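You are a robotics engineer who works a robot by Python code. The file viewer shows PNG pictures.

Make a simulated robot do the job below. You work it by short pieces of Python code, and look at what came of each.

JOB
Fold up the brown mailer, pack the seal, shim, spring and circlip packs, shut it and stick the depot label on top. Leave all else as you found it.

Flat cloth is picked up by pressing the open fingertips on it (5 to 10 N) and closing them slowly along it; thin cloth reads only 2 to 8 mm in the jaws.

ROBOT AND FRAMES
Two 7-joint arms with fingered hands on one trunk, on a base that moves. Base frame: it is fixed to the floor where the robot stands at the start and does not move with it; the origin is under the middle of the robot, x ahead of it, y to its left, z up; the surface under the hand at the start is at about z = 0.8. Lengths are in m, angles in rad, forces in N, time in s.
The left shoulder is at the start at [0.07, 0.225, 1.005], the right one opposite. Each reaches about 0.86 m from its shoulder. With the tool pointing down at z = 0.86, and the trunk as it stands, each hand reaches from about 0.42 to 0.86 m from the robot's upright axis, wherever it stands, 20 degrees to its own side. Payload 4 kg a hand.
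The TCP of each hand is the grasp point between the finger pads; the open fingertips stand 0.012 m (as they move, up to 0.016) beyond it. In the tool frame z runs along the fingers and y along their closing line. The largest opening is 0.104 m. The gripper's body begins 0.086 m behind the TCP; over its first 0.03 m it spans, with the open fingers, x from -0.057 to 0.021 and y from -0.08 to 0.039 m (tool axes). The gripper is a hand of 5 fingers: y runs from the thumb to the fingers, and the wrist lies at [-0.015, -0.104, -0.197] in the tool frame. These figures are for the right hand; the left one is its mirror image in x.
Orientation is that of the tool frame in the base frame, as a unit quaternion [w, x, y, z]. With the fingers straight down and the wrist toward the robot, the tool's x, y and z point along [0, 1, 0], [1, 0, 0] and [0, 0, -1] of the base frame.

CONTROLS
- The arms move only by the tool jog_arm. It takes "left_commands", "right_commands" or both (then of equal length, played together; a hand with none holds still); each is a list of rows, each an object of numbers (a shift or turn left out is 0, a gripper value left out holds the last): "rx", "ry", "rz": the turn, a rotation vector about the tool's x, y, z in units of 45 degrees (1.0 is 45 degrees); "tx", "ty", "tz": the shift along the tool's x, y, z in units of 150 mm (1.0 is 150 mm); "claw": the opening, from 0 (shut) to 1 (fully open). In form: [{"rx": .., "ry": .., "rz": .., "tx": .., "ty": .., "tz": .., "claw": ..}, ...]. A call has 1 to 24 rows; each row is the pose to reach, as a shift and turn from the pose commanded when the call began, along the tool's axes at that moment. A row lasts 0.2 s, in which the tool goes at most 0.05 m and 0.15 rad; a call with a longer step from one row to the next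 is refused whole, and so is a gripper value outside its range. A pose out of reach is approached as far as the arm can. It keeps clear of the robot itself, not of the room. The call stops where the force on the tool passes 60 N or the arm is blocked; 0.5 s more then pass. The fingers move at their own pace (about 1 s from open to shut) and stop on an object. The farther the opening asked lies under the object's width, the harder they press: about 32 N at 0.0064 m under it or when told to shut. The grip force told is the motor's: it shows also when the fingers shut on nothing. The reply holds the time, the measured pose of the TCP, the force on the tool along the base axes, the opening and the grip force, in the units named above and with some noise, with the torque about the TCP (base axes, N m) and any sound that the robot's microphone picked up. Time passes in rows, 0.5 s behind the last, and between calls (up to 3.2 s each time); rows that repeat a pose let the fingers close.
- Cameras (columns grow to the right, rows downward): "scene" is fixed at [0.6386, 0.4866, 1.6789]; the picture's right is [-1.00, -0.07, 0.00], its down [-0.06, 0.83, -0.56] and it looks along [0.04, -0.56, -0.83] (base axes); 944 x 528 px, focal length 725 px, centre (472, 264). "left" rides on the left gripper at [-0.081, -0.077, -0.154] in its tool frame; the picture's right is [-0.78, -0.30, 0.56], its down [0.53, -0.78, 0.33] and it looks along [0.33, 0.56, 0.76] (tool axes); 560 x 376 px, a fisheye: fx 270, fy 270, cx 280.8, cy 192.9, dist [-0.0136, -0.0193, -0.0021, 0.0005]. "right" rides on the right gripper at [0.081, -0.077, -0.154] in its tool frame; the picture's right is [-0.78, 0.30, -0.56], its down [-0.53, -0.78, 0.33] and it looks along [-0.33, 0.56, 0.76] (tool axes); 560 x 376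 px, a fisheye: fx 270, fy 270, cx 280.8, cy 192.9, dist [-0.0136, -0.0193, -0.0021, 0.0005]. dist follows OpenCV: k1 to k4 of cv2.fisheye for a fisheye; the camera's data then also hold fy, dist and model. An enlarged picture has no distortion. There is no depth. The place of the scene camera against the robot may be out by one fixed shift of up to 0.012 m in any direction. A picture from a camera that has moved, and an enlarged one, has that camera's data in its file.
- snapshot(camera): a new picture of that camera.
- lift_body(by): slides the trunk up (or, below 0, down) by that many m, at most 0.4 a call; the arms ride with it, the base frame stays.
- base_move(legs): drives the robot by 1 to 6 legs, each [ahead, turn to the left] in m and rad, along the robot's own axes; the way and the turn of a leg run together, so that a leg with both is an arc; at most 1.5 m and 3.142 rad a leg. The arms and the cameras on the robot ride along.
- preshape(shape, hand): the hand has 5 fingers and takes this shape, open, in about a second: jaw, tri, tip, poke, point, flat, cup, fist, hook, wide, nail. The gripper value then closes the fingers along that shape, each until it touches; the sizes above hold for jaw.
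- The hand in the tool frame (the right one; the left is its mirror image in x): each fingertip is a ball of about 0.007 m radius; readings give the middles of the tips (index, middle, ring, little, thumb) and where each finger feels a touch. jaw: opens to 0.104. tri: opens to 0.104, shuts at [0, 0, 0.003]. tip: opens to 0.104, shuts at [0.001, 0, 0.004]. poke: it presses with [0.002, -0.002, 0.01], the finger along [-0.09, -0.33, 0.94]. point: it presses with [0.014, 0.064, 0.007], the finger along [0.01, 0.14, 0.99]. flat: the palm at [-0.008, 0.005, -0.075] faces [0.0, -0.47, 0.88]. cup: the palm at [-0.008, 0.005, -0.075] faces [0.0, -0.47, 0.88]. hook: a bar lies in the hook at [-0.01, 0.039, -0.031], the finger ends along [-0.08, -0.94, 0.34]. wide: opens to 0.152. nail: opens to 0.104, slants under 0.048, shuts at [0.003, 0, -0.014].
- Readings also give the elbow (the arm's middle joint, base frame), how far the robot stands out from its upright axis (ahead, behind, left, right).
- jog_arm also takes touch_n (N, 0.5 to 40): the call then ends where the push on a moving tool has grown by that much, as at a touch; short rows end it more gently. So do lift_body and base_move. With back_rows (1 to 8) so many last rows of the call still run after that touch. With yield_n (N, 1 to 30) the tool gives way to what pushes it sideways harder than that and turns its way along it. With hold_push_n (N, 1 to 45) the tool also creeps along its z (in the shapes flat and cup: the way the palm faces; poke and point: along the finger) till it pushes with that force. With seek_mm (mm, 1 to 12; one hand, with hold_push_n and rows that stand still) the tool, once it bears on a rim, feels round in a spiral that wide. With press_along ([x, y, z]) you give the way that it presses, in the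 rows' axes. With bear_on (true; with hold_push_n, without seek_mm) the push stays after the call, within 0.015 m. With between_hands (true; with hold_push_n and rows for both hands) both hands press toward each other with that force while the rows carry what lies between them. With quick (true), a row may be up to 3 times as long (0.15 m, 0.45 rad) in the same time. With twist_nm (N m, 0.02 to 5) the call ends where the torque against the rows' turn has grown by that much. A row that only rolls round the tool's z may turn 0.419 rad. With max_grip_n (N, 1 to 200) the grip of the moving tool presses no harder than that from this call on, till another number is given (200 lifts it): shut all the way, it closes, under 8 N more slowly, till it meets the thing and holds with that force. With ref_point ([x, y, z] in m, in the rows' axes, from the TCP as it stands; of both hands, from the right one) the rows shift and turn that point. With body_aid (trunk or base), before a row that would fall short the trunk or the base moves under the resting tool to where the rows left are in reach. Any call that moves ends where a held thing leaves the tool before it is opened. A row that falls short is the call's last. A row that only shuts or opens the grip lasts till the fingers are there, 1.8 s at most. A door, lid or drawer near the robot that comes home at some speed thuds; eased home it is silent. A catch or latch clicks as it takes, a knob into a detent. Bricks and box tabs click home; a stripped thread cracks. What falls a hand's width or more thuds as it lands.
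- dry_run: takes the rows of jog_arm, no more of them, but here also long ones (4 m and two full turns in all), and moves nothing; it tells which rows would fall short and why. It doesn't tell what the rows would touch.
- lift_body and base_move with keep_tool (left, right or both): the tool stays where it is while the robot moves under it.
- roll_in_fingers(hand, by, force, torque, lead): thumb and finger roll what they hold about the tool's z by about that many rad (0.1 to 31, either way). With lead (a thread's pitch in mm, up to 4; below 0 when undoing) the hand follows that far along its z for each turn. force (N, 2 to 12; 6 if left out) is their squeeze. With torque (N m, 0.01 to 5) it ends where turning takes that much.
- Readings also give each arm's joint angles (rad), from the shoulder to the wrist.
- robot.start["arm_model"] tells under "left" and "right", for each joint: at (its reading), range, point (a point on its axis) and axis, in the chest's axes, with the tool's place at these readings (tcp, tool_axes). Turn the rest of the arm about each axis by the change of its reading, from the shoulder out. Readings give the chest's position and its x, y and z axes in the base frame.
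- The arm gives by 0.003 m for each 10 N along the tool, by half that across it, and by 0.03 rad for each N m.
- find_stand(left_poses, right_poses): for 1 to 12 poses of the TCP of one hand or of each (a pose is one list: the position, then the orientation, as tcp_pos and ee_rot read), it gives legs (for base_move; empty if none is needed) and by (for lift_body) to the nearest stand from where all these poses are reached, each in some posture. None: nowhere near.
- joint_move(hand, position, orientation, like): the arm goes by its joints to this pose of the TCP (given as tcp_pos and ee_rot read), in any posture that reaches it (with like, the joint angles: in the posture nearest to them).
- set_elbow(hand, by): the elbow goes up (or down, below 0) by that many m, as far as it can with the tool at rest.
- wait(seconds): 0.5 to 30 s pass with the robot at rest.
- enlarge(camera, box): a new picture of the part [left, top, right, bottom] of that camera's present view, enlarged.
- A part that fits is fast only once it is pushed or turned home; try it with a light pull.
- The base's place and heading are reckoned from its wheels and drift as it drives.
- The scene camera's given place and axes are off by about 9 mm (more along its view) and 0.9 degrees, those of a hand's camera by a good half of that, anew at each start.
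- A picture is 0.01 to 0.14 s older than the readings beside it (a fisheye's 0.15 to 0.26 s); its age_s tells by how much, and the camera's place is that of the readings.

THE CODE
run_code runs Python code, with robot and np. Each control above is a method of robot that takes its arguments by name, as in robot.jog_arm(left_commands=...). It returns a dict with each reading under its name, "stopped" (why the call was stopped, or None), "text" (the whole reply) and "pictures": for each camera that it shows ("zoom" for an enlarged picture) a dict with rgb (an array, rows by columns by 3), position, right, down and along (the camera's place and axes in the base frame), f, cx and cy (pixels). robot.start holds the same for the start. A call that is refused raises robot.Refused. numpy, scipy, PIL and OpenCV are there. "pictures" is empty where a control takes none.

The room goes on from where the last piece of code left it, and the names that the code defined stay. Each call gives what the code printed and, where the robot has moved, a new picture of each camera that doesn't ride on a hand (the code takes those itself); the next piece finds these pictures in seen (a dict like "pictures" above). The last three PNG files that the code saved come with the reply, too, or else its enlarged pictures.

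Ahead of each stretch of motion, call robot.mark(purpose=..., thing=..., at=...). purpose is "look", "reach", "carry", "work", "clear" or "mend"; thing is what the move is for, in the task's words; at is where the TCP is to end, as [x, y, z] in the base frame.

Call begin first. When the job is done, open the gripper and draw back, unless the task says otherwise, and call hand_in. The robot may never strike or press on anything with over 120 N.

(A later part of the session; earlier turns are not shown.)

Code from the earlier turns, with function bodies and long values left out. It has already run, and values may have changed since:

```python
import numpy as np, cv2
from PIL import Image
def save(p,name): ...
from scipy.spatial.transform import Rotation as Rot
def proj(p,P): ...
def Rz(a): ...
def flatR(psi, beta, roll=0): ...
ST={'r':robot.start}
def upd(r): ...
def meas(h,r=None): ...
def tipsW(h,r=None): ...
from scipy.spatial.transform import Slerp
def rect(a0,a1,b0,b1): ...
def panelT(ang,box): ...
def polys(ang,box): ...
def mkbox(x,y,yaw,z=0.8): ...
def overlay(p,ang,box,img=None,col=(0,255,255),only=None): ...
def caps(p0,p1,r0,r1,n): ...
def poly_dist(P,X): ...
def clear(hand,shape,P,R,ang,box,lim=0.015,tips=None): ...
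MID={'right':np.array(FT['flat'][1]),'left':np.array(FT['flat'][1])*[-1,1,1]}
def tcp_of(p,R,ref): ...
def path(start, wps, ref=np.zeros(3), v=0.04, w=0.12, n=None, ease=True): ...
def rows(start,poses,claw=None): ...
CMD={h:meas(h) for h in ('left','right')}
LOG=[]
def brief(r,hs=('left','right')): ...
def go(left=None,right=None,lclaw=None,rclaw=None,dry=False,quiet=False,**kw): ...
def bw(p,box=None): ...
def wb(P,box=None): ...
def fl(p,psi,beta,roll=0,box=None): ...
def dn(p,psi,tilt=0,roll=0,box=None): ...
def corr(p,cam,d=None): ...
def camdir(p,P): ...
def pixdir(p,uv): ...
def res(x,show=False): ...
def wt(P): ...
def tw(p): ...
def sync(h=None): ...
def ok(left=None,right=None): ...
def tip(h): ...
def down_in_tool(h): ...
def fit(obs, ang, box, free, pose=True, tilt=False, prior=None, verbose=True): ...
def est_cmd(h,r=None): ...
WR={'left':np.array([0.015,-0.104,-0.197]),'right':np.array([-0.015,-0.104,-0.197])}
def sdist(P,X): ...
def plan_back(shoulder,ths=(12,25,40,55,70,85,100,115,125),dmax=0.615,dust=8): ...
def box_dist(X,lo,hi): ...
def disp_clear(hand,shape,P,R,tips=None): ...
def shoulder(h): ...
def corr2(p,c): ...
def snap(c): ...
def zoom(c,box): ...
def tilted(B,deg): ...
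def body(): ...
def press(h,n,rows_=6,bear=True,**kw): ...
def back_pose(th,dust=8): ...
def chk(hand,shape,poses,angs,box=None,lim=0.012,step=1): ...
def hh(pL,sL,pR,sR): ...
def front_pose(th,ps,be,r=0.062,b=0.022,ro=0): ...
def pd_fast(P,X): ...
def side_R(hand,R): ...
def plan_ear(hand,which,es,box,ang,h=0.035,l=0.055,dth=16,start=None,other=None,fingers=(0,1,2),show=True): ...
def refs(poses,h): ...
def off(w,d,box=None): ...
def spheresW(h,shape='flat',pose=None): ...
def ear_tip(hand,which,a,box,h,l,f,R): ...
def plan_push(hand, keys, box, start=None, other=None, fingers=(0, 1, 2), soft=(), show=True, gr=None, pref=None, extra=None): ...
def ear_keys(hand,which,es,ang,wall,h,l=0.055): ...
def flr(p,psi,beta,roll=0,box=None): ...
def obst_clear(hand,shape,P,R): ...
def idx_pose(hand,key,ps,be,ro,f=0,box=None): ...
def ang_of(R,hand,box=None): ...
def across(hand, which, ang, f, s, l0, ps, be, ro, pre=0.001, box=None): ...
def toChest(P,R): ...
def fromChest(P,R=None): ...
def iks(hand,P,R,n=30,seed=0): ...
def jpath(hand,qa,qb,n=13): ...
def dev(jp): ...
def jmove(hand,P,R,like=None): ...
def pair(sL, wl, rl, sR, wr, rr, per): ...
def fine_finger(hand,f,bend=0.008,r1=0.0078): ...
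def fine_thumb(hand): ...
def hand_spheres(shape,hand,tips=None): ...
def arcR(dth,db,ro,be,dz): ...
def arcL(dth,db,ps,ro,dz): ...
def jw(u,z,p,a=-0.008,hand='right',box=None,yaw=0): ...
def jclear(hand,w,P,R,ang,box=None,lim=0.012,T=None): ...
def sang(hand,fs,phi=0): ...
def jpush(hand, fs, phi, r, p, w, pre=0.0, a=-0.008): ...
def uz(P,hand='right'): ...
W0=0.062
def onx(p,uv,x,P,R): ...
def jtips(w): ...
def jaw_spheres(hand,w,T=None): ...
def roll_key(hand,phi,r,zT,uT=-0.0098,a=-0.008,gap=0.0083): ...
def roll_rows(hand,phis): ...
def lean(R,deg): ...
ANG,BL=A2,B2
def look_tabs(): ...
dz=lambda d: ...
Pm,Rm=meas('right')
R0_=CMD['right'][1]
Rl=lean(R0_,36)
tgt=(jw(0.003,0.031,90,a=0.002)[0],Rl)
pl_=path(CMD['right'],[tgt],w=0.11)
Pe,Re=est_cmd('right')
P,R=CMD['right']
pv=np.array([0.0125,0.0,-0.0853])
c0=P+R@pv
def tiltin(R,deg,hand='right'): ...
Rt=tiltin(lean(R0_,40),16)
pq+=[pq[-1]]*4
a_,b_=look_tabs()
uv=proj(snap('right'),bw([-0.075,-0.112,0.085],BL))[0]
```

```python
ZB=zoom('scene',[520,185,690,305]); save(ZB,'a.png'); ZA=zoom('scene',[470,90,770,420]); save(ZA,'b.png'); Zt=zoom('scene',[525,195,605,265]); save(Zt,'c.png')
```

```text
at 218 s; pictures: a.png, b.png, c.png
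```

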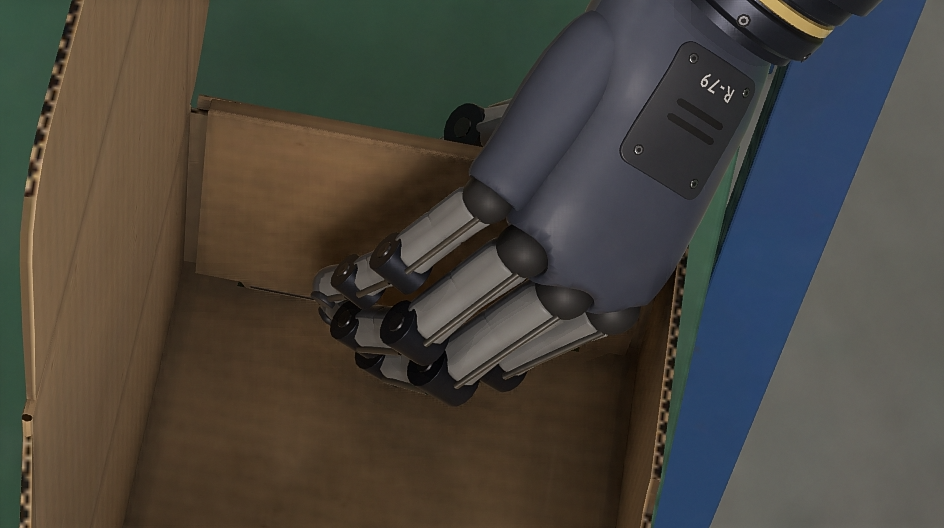

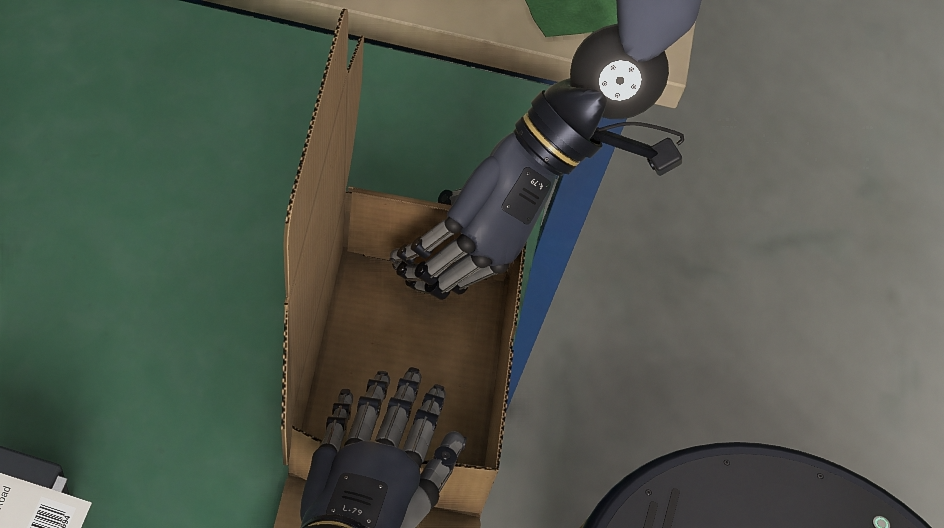

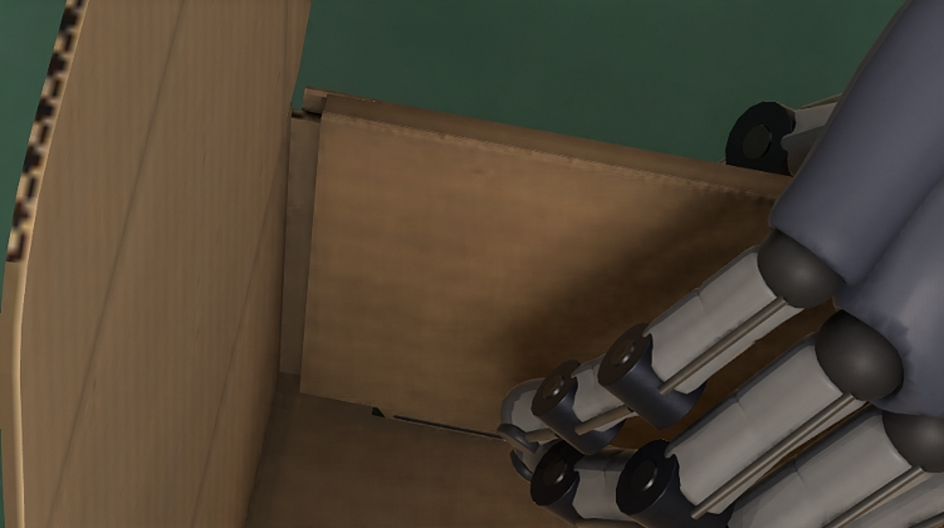

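```python
AR={**ANG,'sideR':90,'stripR':73,'inR':107}
ob=[(Zt,'inR',(0.0707,-0.2893,0),(301,390)),(Zt,'base',(0.057,-0.1098),(372,414)),(Zt,'ebR',(0.1594,-0.1155,.0015),(292,114)),(Zt,'sideR',(0.0787,-0.2022,.0015),(304,97)),(Zt,'inR',(0.0742,-0.2087,0),(323,113)),
(ZB,'inR',(-0.0707,-0.2893,0),(627,351)),(ZA,'front',(-0.1605,0.1165,.0015),(497,469)),(ZA,'ebL',(0.1594,0.1155,.0015),(293,428)),(ZA,'sideL',(0.0787,0.1185,.003),(288,476))]
A2,B2=fit(ob,AR,BL,['back','front'])
print(wb(B2['C'],BL),wb(bw([0,-0.112,0],B2),BL))
Image.fromarray(overlay(Zt,A2,B2,only=['inR','sideR','stripR'])).save('a.png')
BL=B2; ANG=A2
Pm,Rm=meas('right'); Pe,Re=est_cmd('right'); print(uz(Pm),uz(Pe),uz(pq[-1][0]), np.degrees(Rot.from_matrix(Rm@pq[-1][1].T).as_rotvec()))
print([uz(p) for p in tipsW('right')])
```

```text
fit [ 0.5275 -0.0245 -9.3192 89.2396 92.6305] ['back', 'front'] res mm [1.2 0.8 0.6 0.3 1.8 1.1 0.7 0.7 1.4] table [0.0801 0.3757 0.    ]
[0.001  0.0008 0.    ] [ 0.0047 -0.1111  0.    ]
[-0.0037  0.0254  0.0018] [-0.0068  0.0154  0.005 ] [-0.0137  0.0145  0.0008] [ 1.9471 -0.002   0.2079]
[array([0.0234, 0.0134, 0.0017]), array([0.0263, 0.0222, 0.0125]), array([0.029 , 0.0348, 0.0233]), array([0.0352, 0.053 , 0.0292]), array([-0.0336,  0.0311,  0.0029])]
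at 218 s; pictures: a.png
```

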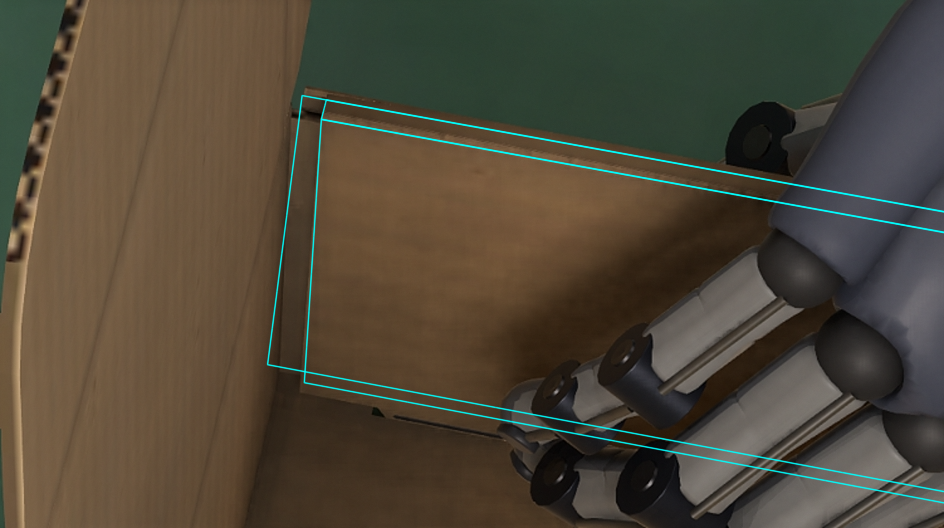

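```python
CMD['right']=(np.r_[pq[-1][0][:2],Pe[2]-0.006],pq[-1][1]); P,R=CMD['right']; it=np.array([0.006,0.031,0.003]); print(uz(P+R@it))
Rf=jw(0,0,90)[1]; sl=Slerp([0,1],Rot.from_matrix([R,Rf]))
pD=[]
for u_,z_,s_,a_ in [(0.022,0.024,0.14,0.0),(0.026,0.055,0.31,-0.002),(0.026,0.086,0.48,-0.004),(0.023,0.108,0.65,-0.006),(0.011,0.111,0.83,-0.008),(0.0068,0.109,1,-0.009),(0.0068,0.103,1,-0.009),(0.0068,0.096,1,-0.009),(0.0068,0.092,1,-0.009)]:
    Rk=sl(s_).as_matrix(); pD.append((jw(u_,z_,90,a=a_)[0]-Rk@it,Rk))
PP=np.array([P]+[p for p,_ in pD]); RR=Rot.from_matrix([R]+[r_ for _,r_ in pD]); print(np.linalg.norm(np.diff(PP,axis=0),axis=1).round(3),(RR[1:]*RR[:-1].inv()).magnitude().round(3))
for i,p in enumerate(pD): print(i,jclear('right',0.046,*p,ANG,lim=0.006))
print(ok(right=pD))
```

```text
[ 0.0145 -0.0048 -0.0011]
[0.028 0.029 0.029 0.02  0.013 0.006 0.006 0.007 0.004] [0.104 0.126 0.126 0.126 0.134 0.126 0.    0.    0.   ]
0 {'stripR': 'palm 5', 'inR': 'palm 5'}
1 {}
2 {}
3 {}
4 {}
5 {}
6 {}
7 {'sideR': 'middle 3', 'stripR': 'middle -1', 'inR': 'middle -1'}
8 {'sideR': 'middle 0', 'stripR': 'middle -5', 'inR': 'middle -5'}
True
at 218 s; pictures: scene
```

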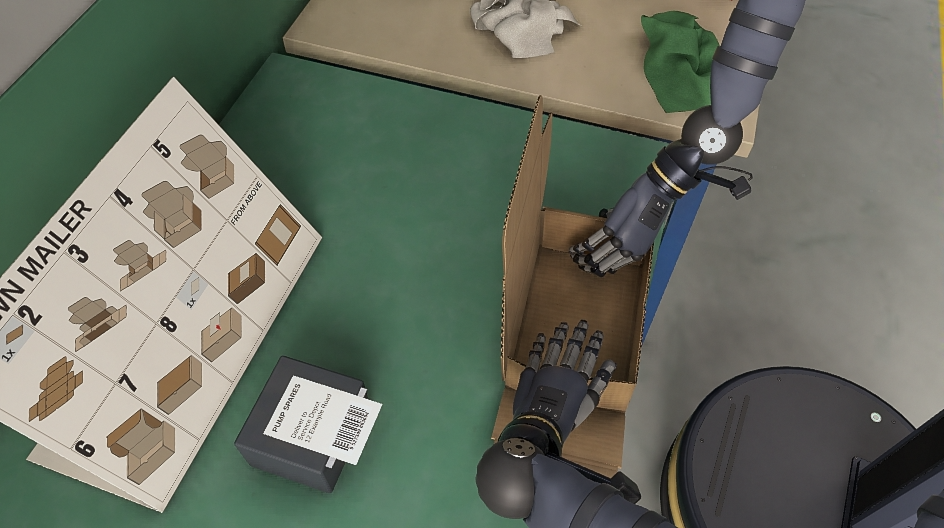

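```python
robot.mark(purpose='work',thing='top of the right inner wall',at=pD[-1][0].round(3).tolist())
r=go(right=pD); T=tipsW('right'); print([uz(p) for p in T])
a_,b_=look_tabs(); save(a_,'a.png')
if 'right_touch' in r['text'] and abs(uz(T[1])[0]-0.0068)<0.005:
    P,R=CMD['right']; r=go(right=[(P,R)]*7,hold_push_n=35,press_along=down_in_tool('right'),bear_on=True); print([uz(p) for p in tipsW('right')])
a_,b_=look_tabs(); save(a_,'b.png'); save(b_,'c.png')
```

```text
t 221.8 stopped: None
  right tcp [ 0.5027 -0.1646  0.8978] F [-0.9, -1.9, 11.2] T [0.28, -0.01, 0.0] w 0.0457 gf 0.1 err [1.2 0.3 3.5] rot [ 0.6 -0.5  0.3] q [ 1.13  0.32 -1.2   1.34  1.62 -1.25 -0.92]
  > left_still pressing with: 12
  > left_touch: [-, -, -, [0.0511, 0.0307, -0.0691], [-0.0327, 0.0429, -0.0496]]
  > right_touch: [[0.0075, 0.0293, 0.01], [-0.007, 0.0269, 0.0113], -, -, -]
  > right joints allow a turn about the tool's z of: [3.665, -1.92]
[array([ 0.0053,  0.0947, -0.0077]), array([0.0044, 0.0957, 0.0085]), array([0.0064, 0.099 , 0.0249]), array([0.0081, 0.1102, 0.0415]), array([-0.0541,  0.0958, -0.0013])]
t 223.7 stopped: None
  right tcp [ 0.5026 -0.1628  0.8948] F [-3.2, -3.4, 35.4] T [0.89, -0.23, 0.08] w 0.0453 gf 0.1 err [0. 0. 0.] rot [0. 0. 0.] q [ 1.11  0.32 -1.18  1.33  1.62 -1.23 -0.94]
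  > left_mean force: [0.33, -1.05, 12.27]
  > left_still pressing with: 12
  > left_touch: [-, -, -, [0.051, 0.0307, -0.0679], [-0.032, 0.0428, -0.0495]]
  > right_mean force: [-1.38, -2.11, 29.34]
  > right_still pressing with: 35
  > right_touch: [[0.0064, 0.0294, 0.0109], [-0.0074, 0.0261, 0.0106], -, -, -]
  > right joints allow a turn about the tool's z of: [2.443, -1.92]
  > heard: click, click
[array([ 0.0071,  0.0924, -0.008 ]), array([0.0061, 0.0952, 0.009 ]), array([0.0081, 0.0972, 0.0244]), array([0.0095, 0.1088, 0.0409]), array([-0.0523,  0.092 , -0.0016])]
at 224 s; pictures: scene, a.png, b.png, c.png
```

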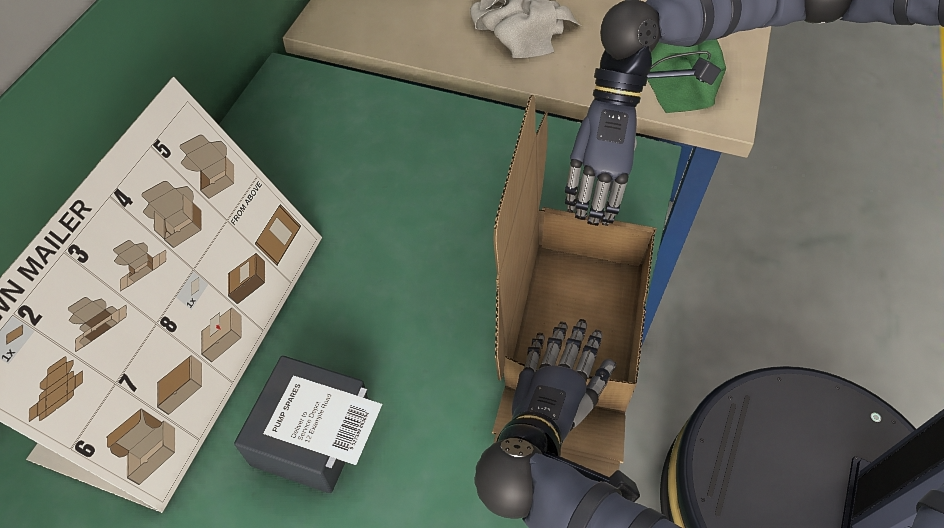

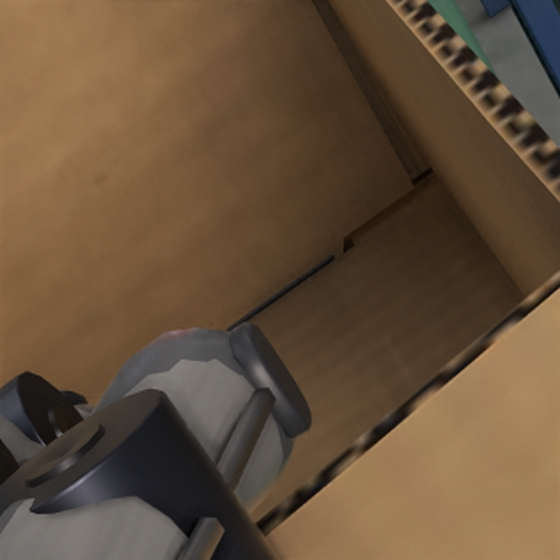

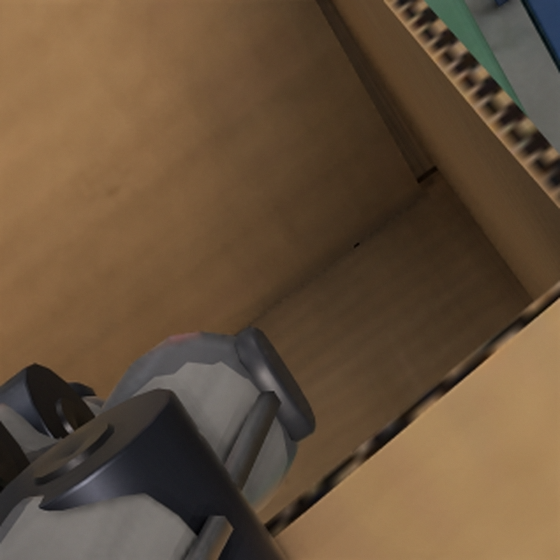

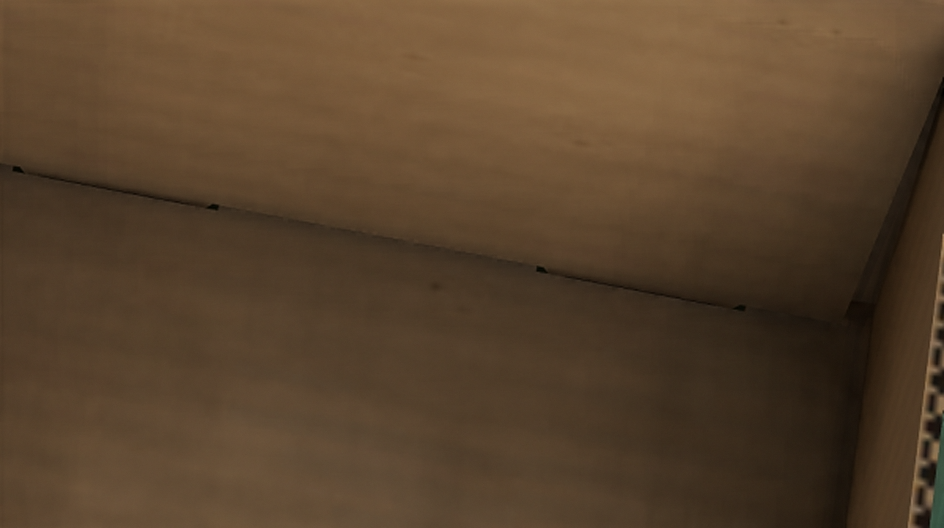

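```python
CMD['right']=(np.r_[pD[-1][0][:2],meas('right')[0][2]-0.013],pD[-1][1]); P,R=CMD['right']
robot.mark(purpose='work',thing='hold the mailer by its right wall',at=meas('right')[0].round(3).tolist())
r=go(right=[(P,R)]*3,hold_push_n=15,press_along=down_in_tool('right'),bear_on=True)
CMD['right']=(np.r_[P[:2],meas('right')[0][2]-0.006],R)
ANG.update(sideR=90,stripR=90,inR=90,ebR=90,efR=90,sideL=30,ebL=78,efL=88,dustL=10,lid=-5)
Pm,Rm=meas('left'); CMD['left']=(np.r_[CMD['left'][0][:2],Pm[2]-0.003],CMD['left'][1]); print(Pm-CMD['left'][0])
cur=refs([CMD['left']],'left')[0]; th_=np.array([-0.036,0.043,-0.052]); c0=CMD['left'][0]+CMD['left'][1]@th_
Ry=Rz(-5)@CMD['left'][1]; w0=(c0-Ry@th_+Ry@MID['left']+[0,0,0.0025],Ry)
Pp,Rp_=jw(-0.185,0.125,52,a=-0.015,hand='left')
w=[w0,off(w0,[-0.002,0,0.014]),(bw([-0.012,0.08,0.12],BL),BL['R']@flatR(-94,8,-5)),(bw([-0.012,0.16,0.17],BL),BL['R']@flatR(-91,-2,-2)),(Pp+Rp_@MID['left'],Rp_)]
print(wb(cur[0],BL),wb(w0[0],BL),wb(w[-1][0],BL))
p1=path(CMD['left'],w[:2],MID['left'],v=0.008); p2=path(p1[-1],w[2:],MID['left'],v=0.04,w=0.12); print(len(p1),len(p2))
chk('left','flat',p2,{**ANG,'sideL':38},lim=0.02)
print([obst_clear('left','flat',*p)[:2] for p in p2[::3]], ok(left=p1+p2), jclear('left',0.104,Pp,Rp_,{**ANG,'sideL':38},lim=0.05))
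```

```text
t 224.8 stopped: None
  right tcp [ 0.5019 -0.1651  0.8975] F [-1.6, -4.1, 18.4] T [0.48, -0.18, 0.01] w 0.0451 gf 0.1 err [0. 0. 0.] rot [0. 0. 0.] q [ 1.12  0.32 -1.19  1.34  1.62 -1.25 -0.92]
  > left_mean force: [-0.23, -1.09, 12.4]
  > left_still pressing with: 12
  > left_touch: [-, -, -, [0.0514, 0.029, -0.0683], [-0.0329, 0.0417, -0.049]]
  > right_mean force: [-1.54, -2.71, 22.77]
  > right_still pressing with: 15
  > right_touch: [-, [-0.0075, 0.029, 0.0122], -, -, -]
  > right joints allow a turn about the tool's z of: [3.665, -1.92]
[-0.0016 -0.0028  0.003 ]
[0.0031 0.044  0.0573] [-0.0033  0.0411  0.0598] [-0.0045  0.2332  0.204 ]
5 8
   0 {'dustL': 'palm 10', 'efL': 'thumb 17', 'inL': 'wrist 12'}
[['wrist 178', 'wrist 147'], ['little 214', 'little 186'], ['little 231', 'little 200']] True {'inL': 'middle 43'}
at 225 s; pictures: scene
```

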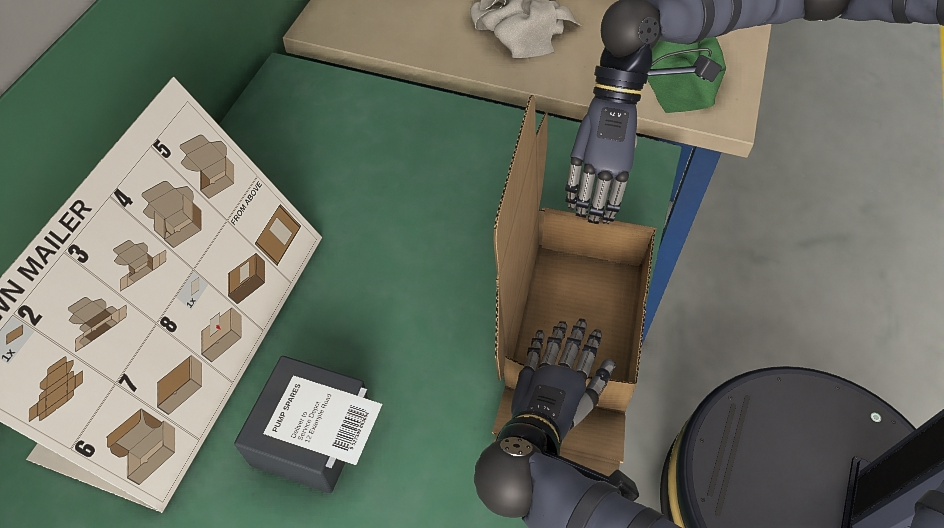

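```python
w[0]=off(w0,[0,0,-0.0015])
p1=path(CMD['left'],w[:2],MID['left'],v=0.008); p2=path(p1[-1],w[2:],MID['left'],v=0.04,w=0.12)
robot.mark(purpose='reach',thing='left side wall of the mailer',at=Pp.round(3).tolist())
r=go(left=p1+p2,quiet=True)
r=upd(robot.preshape(shape='jaw',hand='left')); LOG.append(r); brief(r)
ZA=zoom('scene',[470,90,770,420]); save(ZA,'a.png'); ZC=zoom('left',[180,60,440,300]); save(ZC,'b.png'); ZD=zoom('right',[200,0,440,200]); save(ZD,'c.png')
```

```text
t 229.6 stopped: None
  left tcp [0.5623 0.277  0.9191] F [0.3, -0.5, 0.0] T [0.0, -0.03, -0.03] w 0.0998 gf 0.1 err [ 0.4 -0.4 -5.2] rot [ 0.1 -0.2 -0.1] q [ 0.71  1.32 -1.06  1.01 -0.29  1.62  1.15]
  right tcp [ 0.5032 -0.1643  0.8973] F [-0.2, -0.5, 13.7] T [0.37, -0.13, 0.06] w 0.0467 gf 0.0 err [1.7 0.6 5.8] rot [ 0.9 -0.6  0.4] q [ 1.13  0.32 -1.19  1.34  1.62 -1.25 -0.92]
  > right_still pressing with: 15
  > right_touch: [-, [-0.0079, 0.0301, 0.0115], -, -, -]
at 230 s; pictures: scene, a.png, b.png, c.png
```

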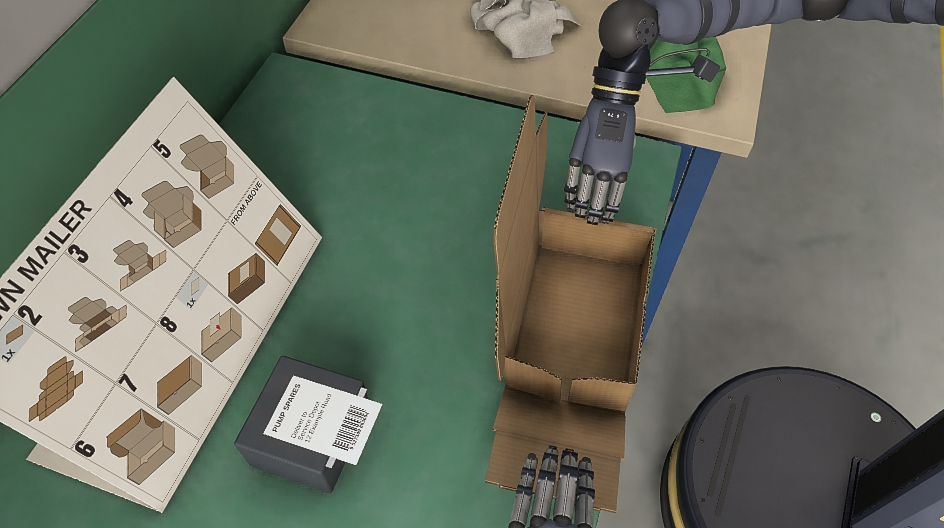

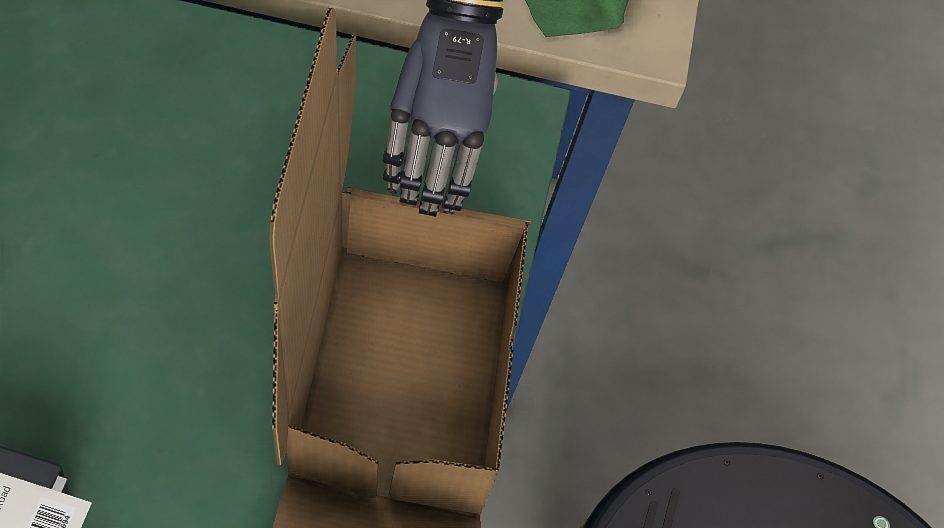

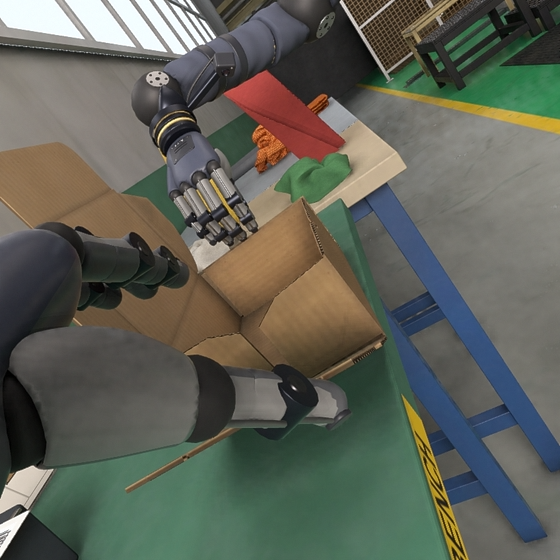

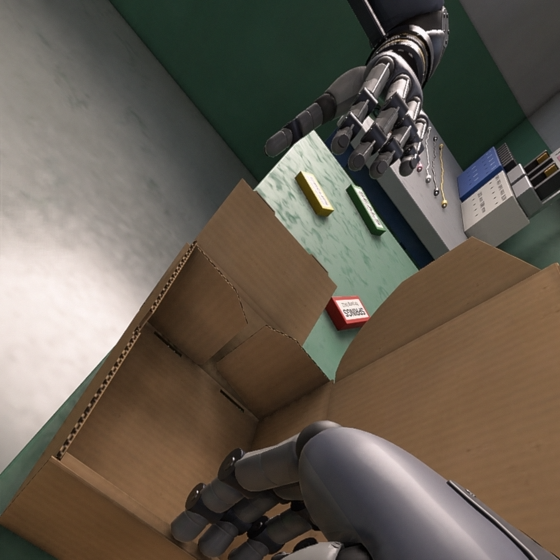

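```python
sync('left')
ZB=zoom('scene',[470,320,670,520]); save(ZB,'a.png')
ZPa=zoom('right',[310,45,380,105]); save(ZPa,'b.png'); ZPb=zoom('right',[325,100,370,140]); save(ZPb,'c.png')
```

```text
at 230 s; pictures: a.png, b.png, c.png
```

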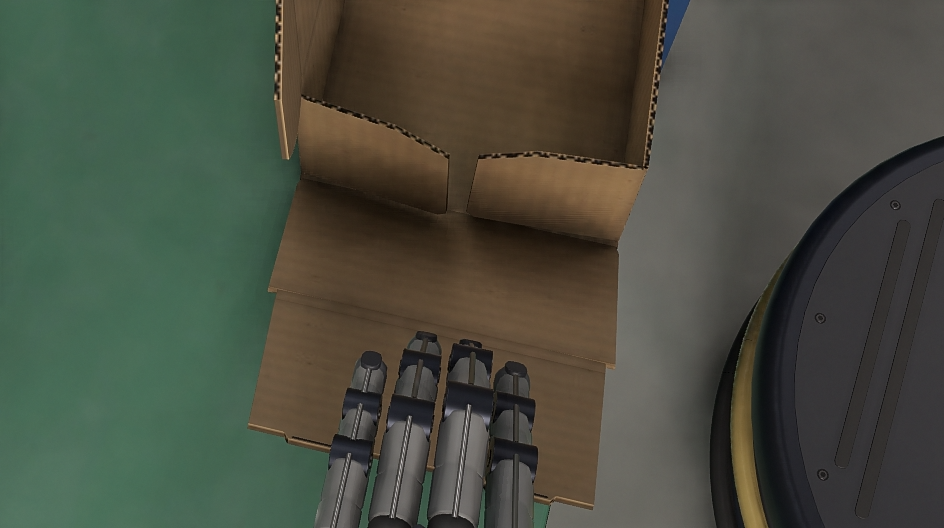

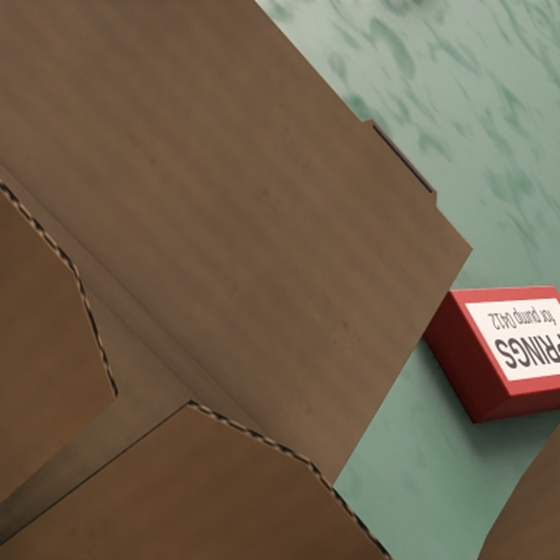

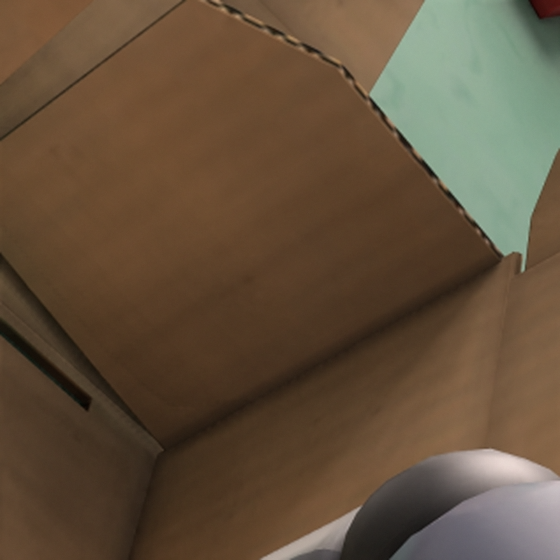

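```python
ob=[(ZB,'front',(-0.1605,0.1165,.0015),(646,167)),(ZB,'efL',(-0.1554,0.1623,.0015),(541,155)),(ZB,'efL',(-0.1424,0.1877,.0015),(479,157)),(ZB,'ebL',(0.1594,0.1155,.0015),(303,97)),(ZB,'ebL',(0.1424,0.1877,.0015),(448,155)),
(ZB,'ebL',(0.0847,0.1877,0),(447,211)),(ZB,'efL',(-0.0847,0.1877,0),(468,212)),(ZB,'sideL',(0.0787,0.1185),(300,180)),(ZB,'sideL',(-0.0787,0.1185),(619,246)),(ZB,'sideL',(0.0787,0.2022,.0015),(269,290)),(ZB,'sideL',(-0.0787,0.2022,.0015),(616,366)),(ZB,'inL',(0.0707,0.2893,.0015),(249,427)),(ZB,'inL',(-0.0707,0.2893,.0015),(594,506)),
(ZB,'dustL',(0.2271,0.1813,.0015),(287,158)),(ZB,'dustL',(0.2779,0.1813,.0015),(277,99)),(ZA,'front',(-0.1605,-0.1165,.0015),(526,223)),(ZA,'ebR',(0.1594,-0.1155,.0015),(343,193)),(ZA,'lid',(0.3113,0.1076,.0015),(276,304)),(ZA,'lid',(0.3113,-0.1076,.0015),(339,70)),
(ZD,'inL',(-0.0707,0.2893),(247,180)),(ZD,'inL',(0.0707,0.2893),(337,287)),(ZD,'dustL',(0.2779,0.1813),(470,237)),(ZC,'inL',(0.0707,0.2893,.0015),(126,491))]
ANG,BL=fit(ob,ANG,BL,['back','front','ebL','efL','sideL','lid','dustL'])
print(wb(polys(ANG,BL)['dustL'],BL).round(4))
Image.fromarray(overlay(ZB,ANG,BL)).save('a.png')
pr_=snap('right'); save(pr_,'b.png')
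```

```text
fit [ 0.5289 -0.0238 -9.7808 88.1305 91.4566 85.7932 89.0966 28.8236 -4.1584  9.0446] ['back', 'front', 'ebL', 'efL', 'sideL', 'lid', 'dustL'] res mm [2.1 1.  0.5 1.5 1.3 2.5 0.5 2.4 0.8 2.4 1.3 2.  2.3 1.1 0.9 2.3 1.1 0.2 1.8 6.1 2.4 2.  3.3] table [0.0813 0.3767 0.    ]
[[0.0806 0.1076 0.0871]
 [0.0777 0.1312 0.0949]
 [0.0761 0.1518 0.1116]
 [0.0758 0.1804 0.1517]
 [0.0811 0.1804 0.2022]
 [0.0955 0.1076 0.2277]]
at 230 s; pictures: a.png, b.png
```

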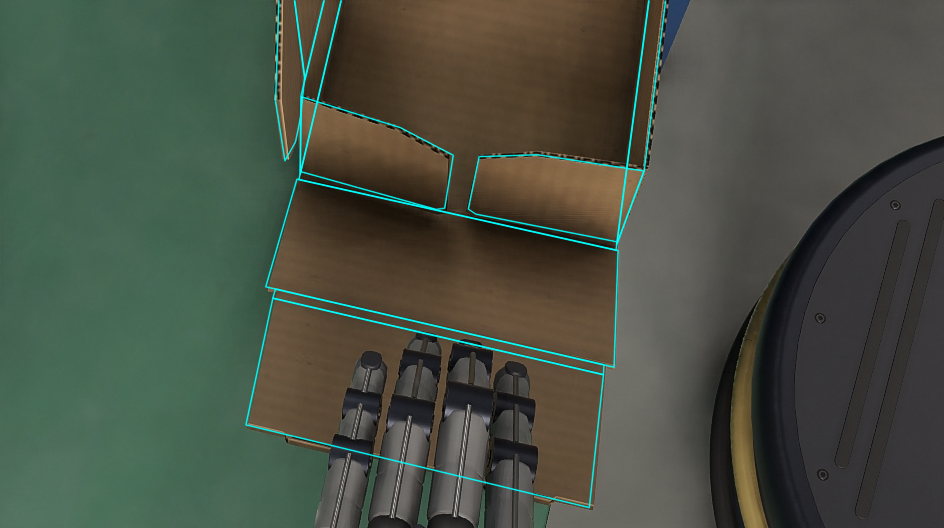

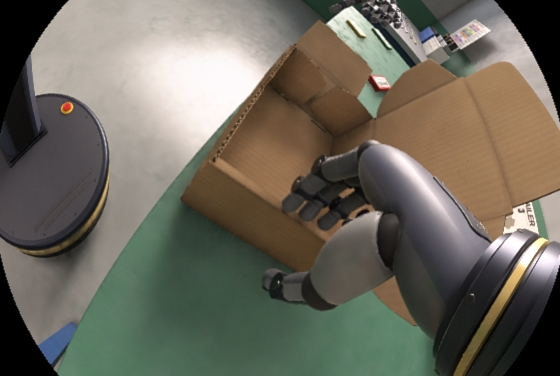

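```python
AL=-0.005
K1=[(29,0.069,55),(40,0.065,54),(55,0.062,53),(70,0.061,52),(82,0.060,51),(90.5,0.060,50)]
ANG.update(stripL=0,inL=0)
k1=[jpush('left',fs,0,r_,p,W0,pre=0.001,a=AL) for fs,r_,p in K1]
for (fs,r_,p),k_ in zip(K1,k1): print(fs,uz(k_[0],'left'),jclear('left',W0,*k_,sang('left',fs),lim=0.02),'%.3f'%np.linalg.norm(k_[0]+k_[1]@WR['left']-shoulder('left')))
u0=uz(k1[0][0],'left'); print(uz(CMD['left'][0],'left'))
J=lambda u,z,p,a=AL: jw(u,z,p,a=a,hand='left')
ap=[J(u0[0]-0.03,u0[1]+0.042,54),J(u0[0]-0.022,u0[1]+0.008,55),J(u0[0]-0.006,u0[1]+0.001,55)]
pa=path(CMD['left'],ap,v=0.018); pb_=path(pa[-1],k1,v=0.018); print(len(pa),len(pb_))
for i,p in enumerate(pa): print(i,uz(p[0],'left'),jclear('left',W0 if i>1 else 0.1,*p,sang('left',29),lim=0.02),'%.3f'%np.linalg.norm(p[0]+p[1]@WR['left']-shoulder('left')))
print(ok(left=pa+pb_))
```

```text
29 [-0.1828  0.0426 -0.005 ] {'inL': 'middle -1', 'table': 'thumb 11'} 0.612
40 [-0.1634  0.0688 -0.005 ] {'inL': 'middle -1'} 0.592
55 [-0.1303  0.0993 -0.005 ] {'inL': 'middle -1'} 0.565
70 [-0.0918  0.1203 -0.005 ] {'inL': 'middle -1'} 0.539
82 [-0.061   0.1279 -0.005 ] {'inL': 'middle -1'} 0.524
90.5 [-0.0385  0.1299 -0.005 ] {'inL': 'middle -1'} 0.515
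[-0.1836  0.1198 -0.0182]
8 13
0 [-0.1892  0.1165 -0.0159] {} 0.586
1 [-0.2018  0.1068 -0.0104] {} 0.600
2 [-0.2104  0.0952 -0.0063] {} 0.611
3 [-0.2128  0.0825 -0.005 ] {} 0.617
4 [-0.2105  0.0661 -0.005 ] {'inL': 'middle 19'} 0.620
5 [-0.2056  0.0518 -0.005 ] {'inL': 'middle 17', 'table': 'thumb 20'} 0.622
6 [-0.1948  0.0451 -0.005 ] {'inL': 'middle 9', 'table': 'thumb 13'} 0.618
7 [-0.1888  0.0436 -0.005 ] {'inL': 'middle 4', 'table': 'thumb 12'} 0.615
True
at 230 s; pictures: scene
```

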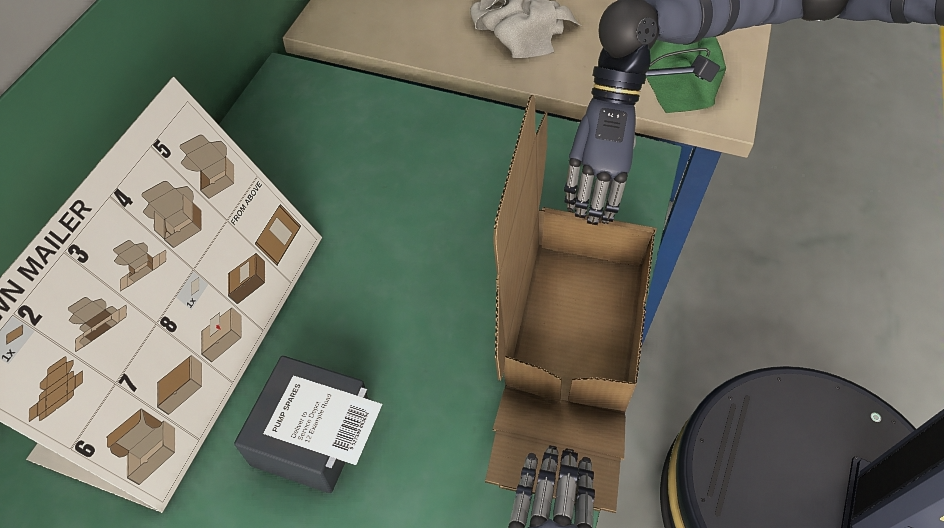

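```python
pall=path(CMD['left'],ap+k1,v=0.018); print(len(pall))
robot.mark(purpose='reach',thing='left side wall of the mailer',at=pa[-1][0].round(3).tolist())
r=go(left=pa,lclaw=W0/0.104,quiet=True); e=meas('left')[0]-CMD['left'][0]; print('err',e,[uz(p,'left') for p in tipsW('left')][:2])
if np.abs(e).max()<0.004 and 'left_touch' not in r['text']:
    robot.mark(purpose='work',thing='left side wall of the mailer',at=pb_[-1][0].round(3).tolist())
    r=go(left=pb_); brief(r,('right',)); print([uz(p,'left') for p in tipsW('left')])
else: brief(r)
ZB=zoom('scene',[470,300,670,500]); save(ZB,'a.png'); ZD=zoom('right',[270,10,450,150]); save(ZD,'b.png'); save(snap('left'),'c.png')
```

```text
20
err [-0.0005  0.0011 -0.0006] [array([-0.1565,  0.0615, -0.0119]), array([-0.1566,  0.062 ,  0.0053])]
t 235.2 stopped: None
  left tcp [0.5504 0.132  0.931 ] F [0.3, 0.1, -0.3] T [-0.06, -0.01, 0.01] w 0.0616 gf 0.1 err [-0.2  0.3  1.8] rot [0.2 0.3 0.3] q [ 0.74  1.28 -1.07  1.42 -0.3   1.22  1.3 ]
  > left_touch: [-, [0.0114, 0.0561, -0.0041], -, -, -]
  > right_still pressing with: 15
  > right_touch: [-, [-0.0079, 0.0282, 0.0121], -, -, -]
  > left joints allow a turn about the tool's z of: [4.712, -1.047]
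t 235.2 stopped: None
  right tcp [ 0.5041 -0.1641  0.8963] F [-1.3, 0.2, 15.3] T [0.38, -0.15, 0.07] w 0.0463 gf 0.0 err [2.6 0.8 4.8] rot [ 0.9 -0.8  0.1] q [ 1.12  0.32 -1.19  1.34  1.62 -1.25 -0.92]
  > left_touch: [-, [0.0114, 0.0561, -0.0041], -, -, -]
  > right_still pressing with: 15
  > right_touch: [-, [-0.0079, 0.0282, 0.0121], -, -, -]
  > left joints allow a turn about the tool's z of: [4.712, -1.047]
[array([-0.0069,  0.1528, -0.0113]), array([-0.0071,  0.1532,  0.0059]), array([-0.0089,  0.1564,  0.0222]), array([-0.0147,  0.1665,  0.0383]), array([-0.0677,  0.1053, -0.0051])]
at 235 s; pictures: scene, a.png, b.png, c.png
```

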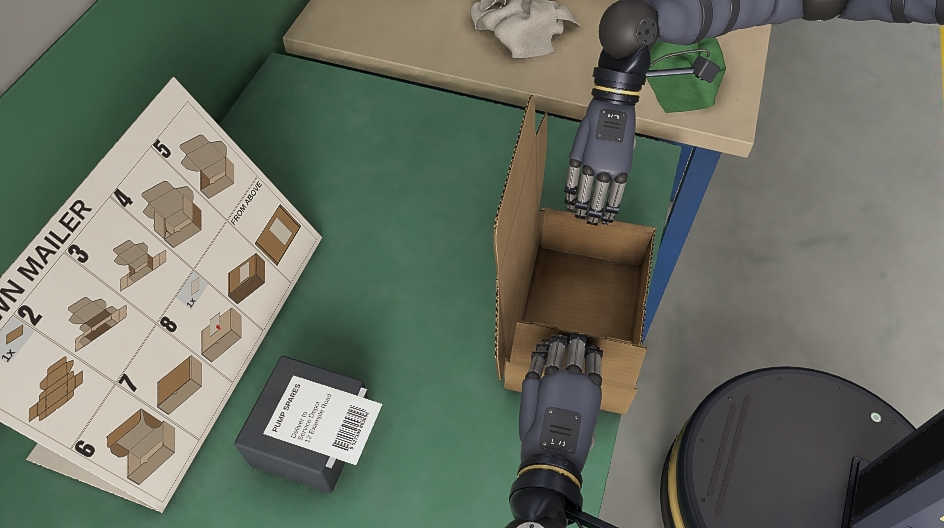

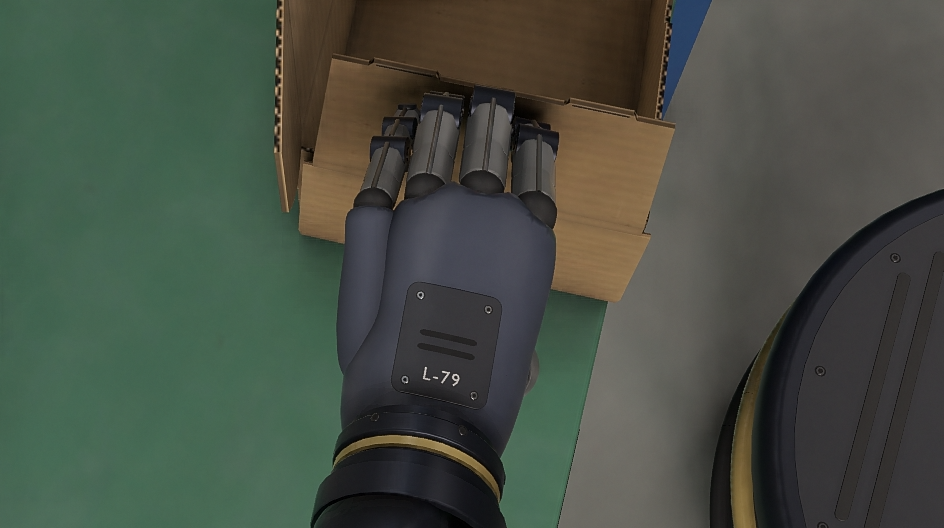

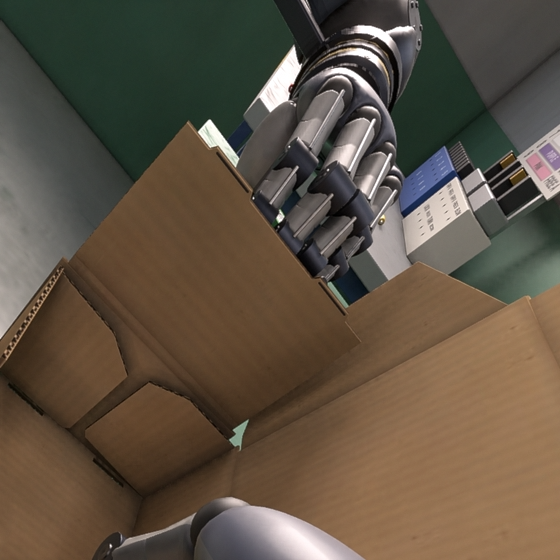

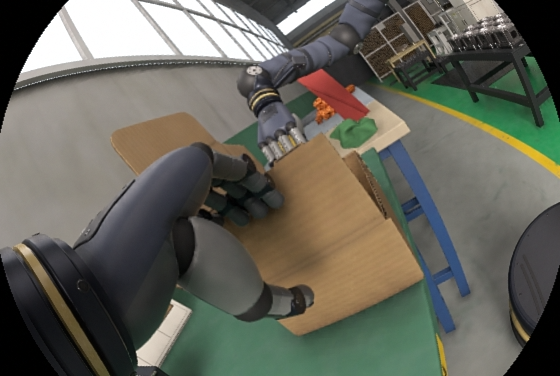

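```python
import inspect
A_=sang('left',90.5,0)
p=zoom('scene',[400,130,720,330]); Image.fromarray(np.hstack([np.asarray(p['rgb']).astype(np.uint8),overlay(p,A_,BL)])).save('a.png')
l=snap('left'); r_=snap('right'); Image.fromarray(np.hstack([np.asarray(l['rgb']),np.asarray(r_['rgb'])]).astype(np.uint8)).resize((1680,564)).save('b.png')
s=snap('scene'); save(s,'c.png')
brief(ST['r']); print(ANG)
```

```text
t 235.2 stopped: None
  left tcp [0.5504 0.132  0.931 ] F [0.3, 0.1, -0.3] T [-0.06, -0.01, 0.01] w 0.0616 gf 0.1 err [-0.2  0.3  1.8] rot [0.2 0.3 0.3] q [ 0.74  1.28 -1.07  1.42 -0.3   1.22  1.3 ]
  right tcp [ 0.5041 -0.1641  0.8963] F [-1.3, 0.2, 15.3] T [0.38, -0.15, 0.07] w 0.0463 gf 0.0 err [2.6 0.8 4.8] rot [ 0.9 -0.8  0.1] q [ 1.12  0.32 -1.19  1.34  1.62 -1.25 -0.92]
  > left_touch: [-, [0.0114, 0.0561, -0.0041], -, -, -]
  > right_still pressing with: 15
  > right_touch: [-, [-0.0079, 0.0282, 0.0121], -, -, -]
  > left joints allow a turn about the tool's z of: [4.712, -1.047]
{'back': np.float64(88.13049587970714), 'dustL': np.float64(9.044576745418993), 'front': np.float64(91.45656214829152), 'efL': np.float64(89.0966176013096), 'ebL': np.float64(85.7931781366078), 'sideL': np.float64(28.823562148148905), 'inL': 0, 'ebR': 90, 'efR': 90, 'sideR': 90, 'lid': np.float64(-4.158390304815485), 'inR': 90, 'dustR': np.float64(0.2739286473231192), 'stripR': 90, 'stripL': 0}
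at 235 s; pictures: a.png, b.png, c.png
```

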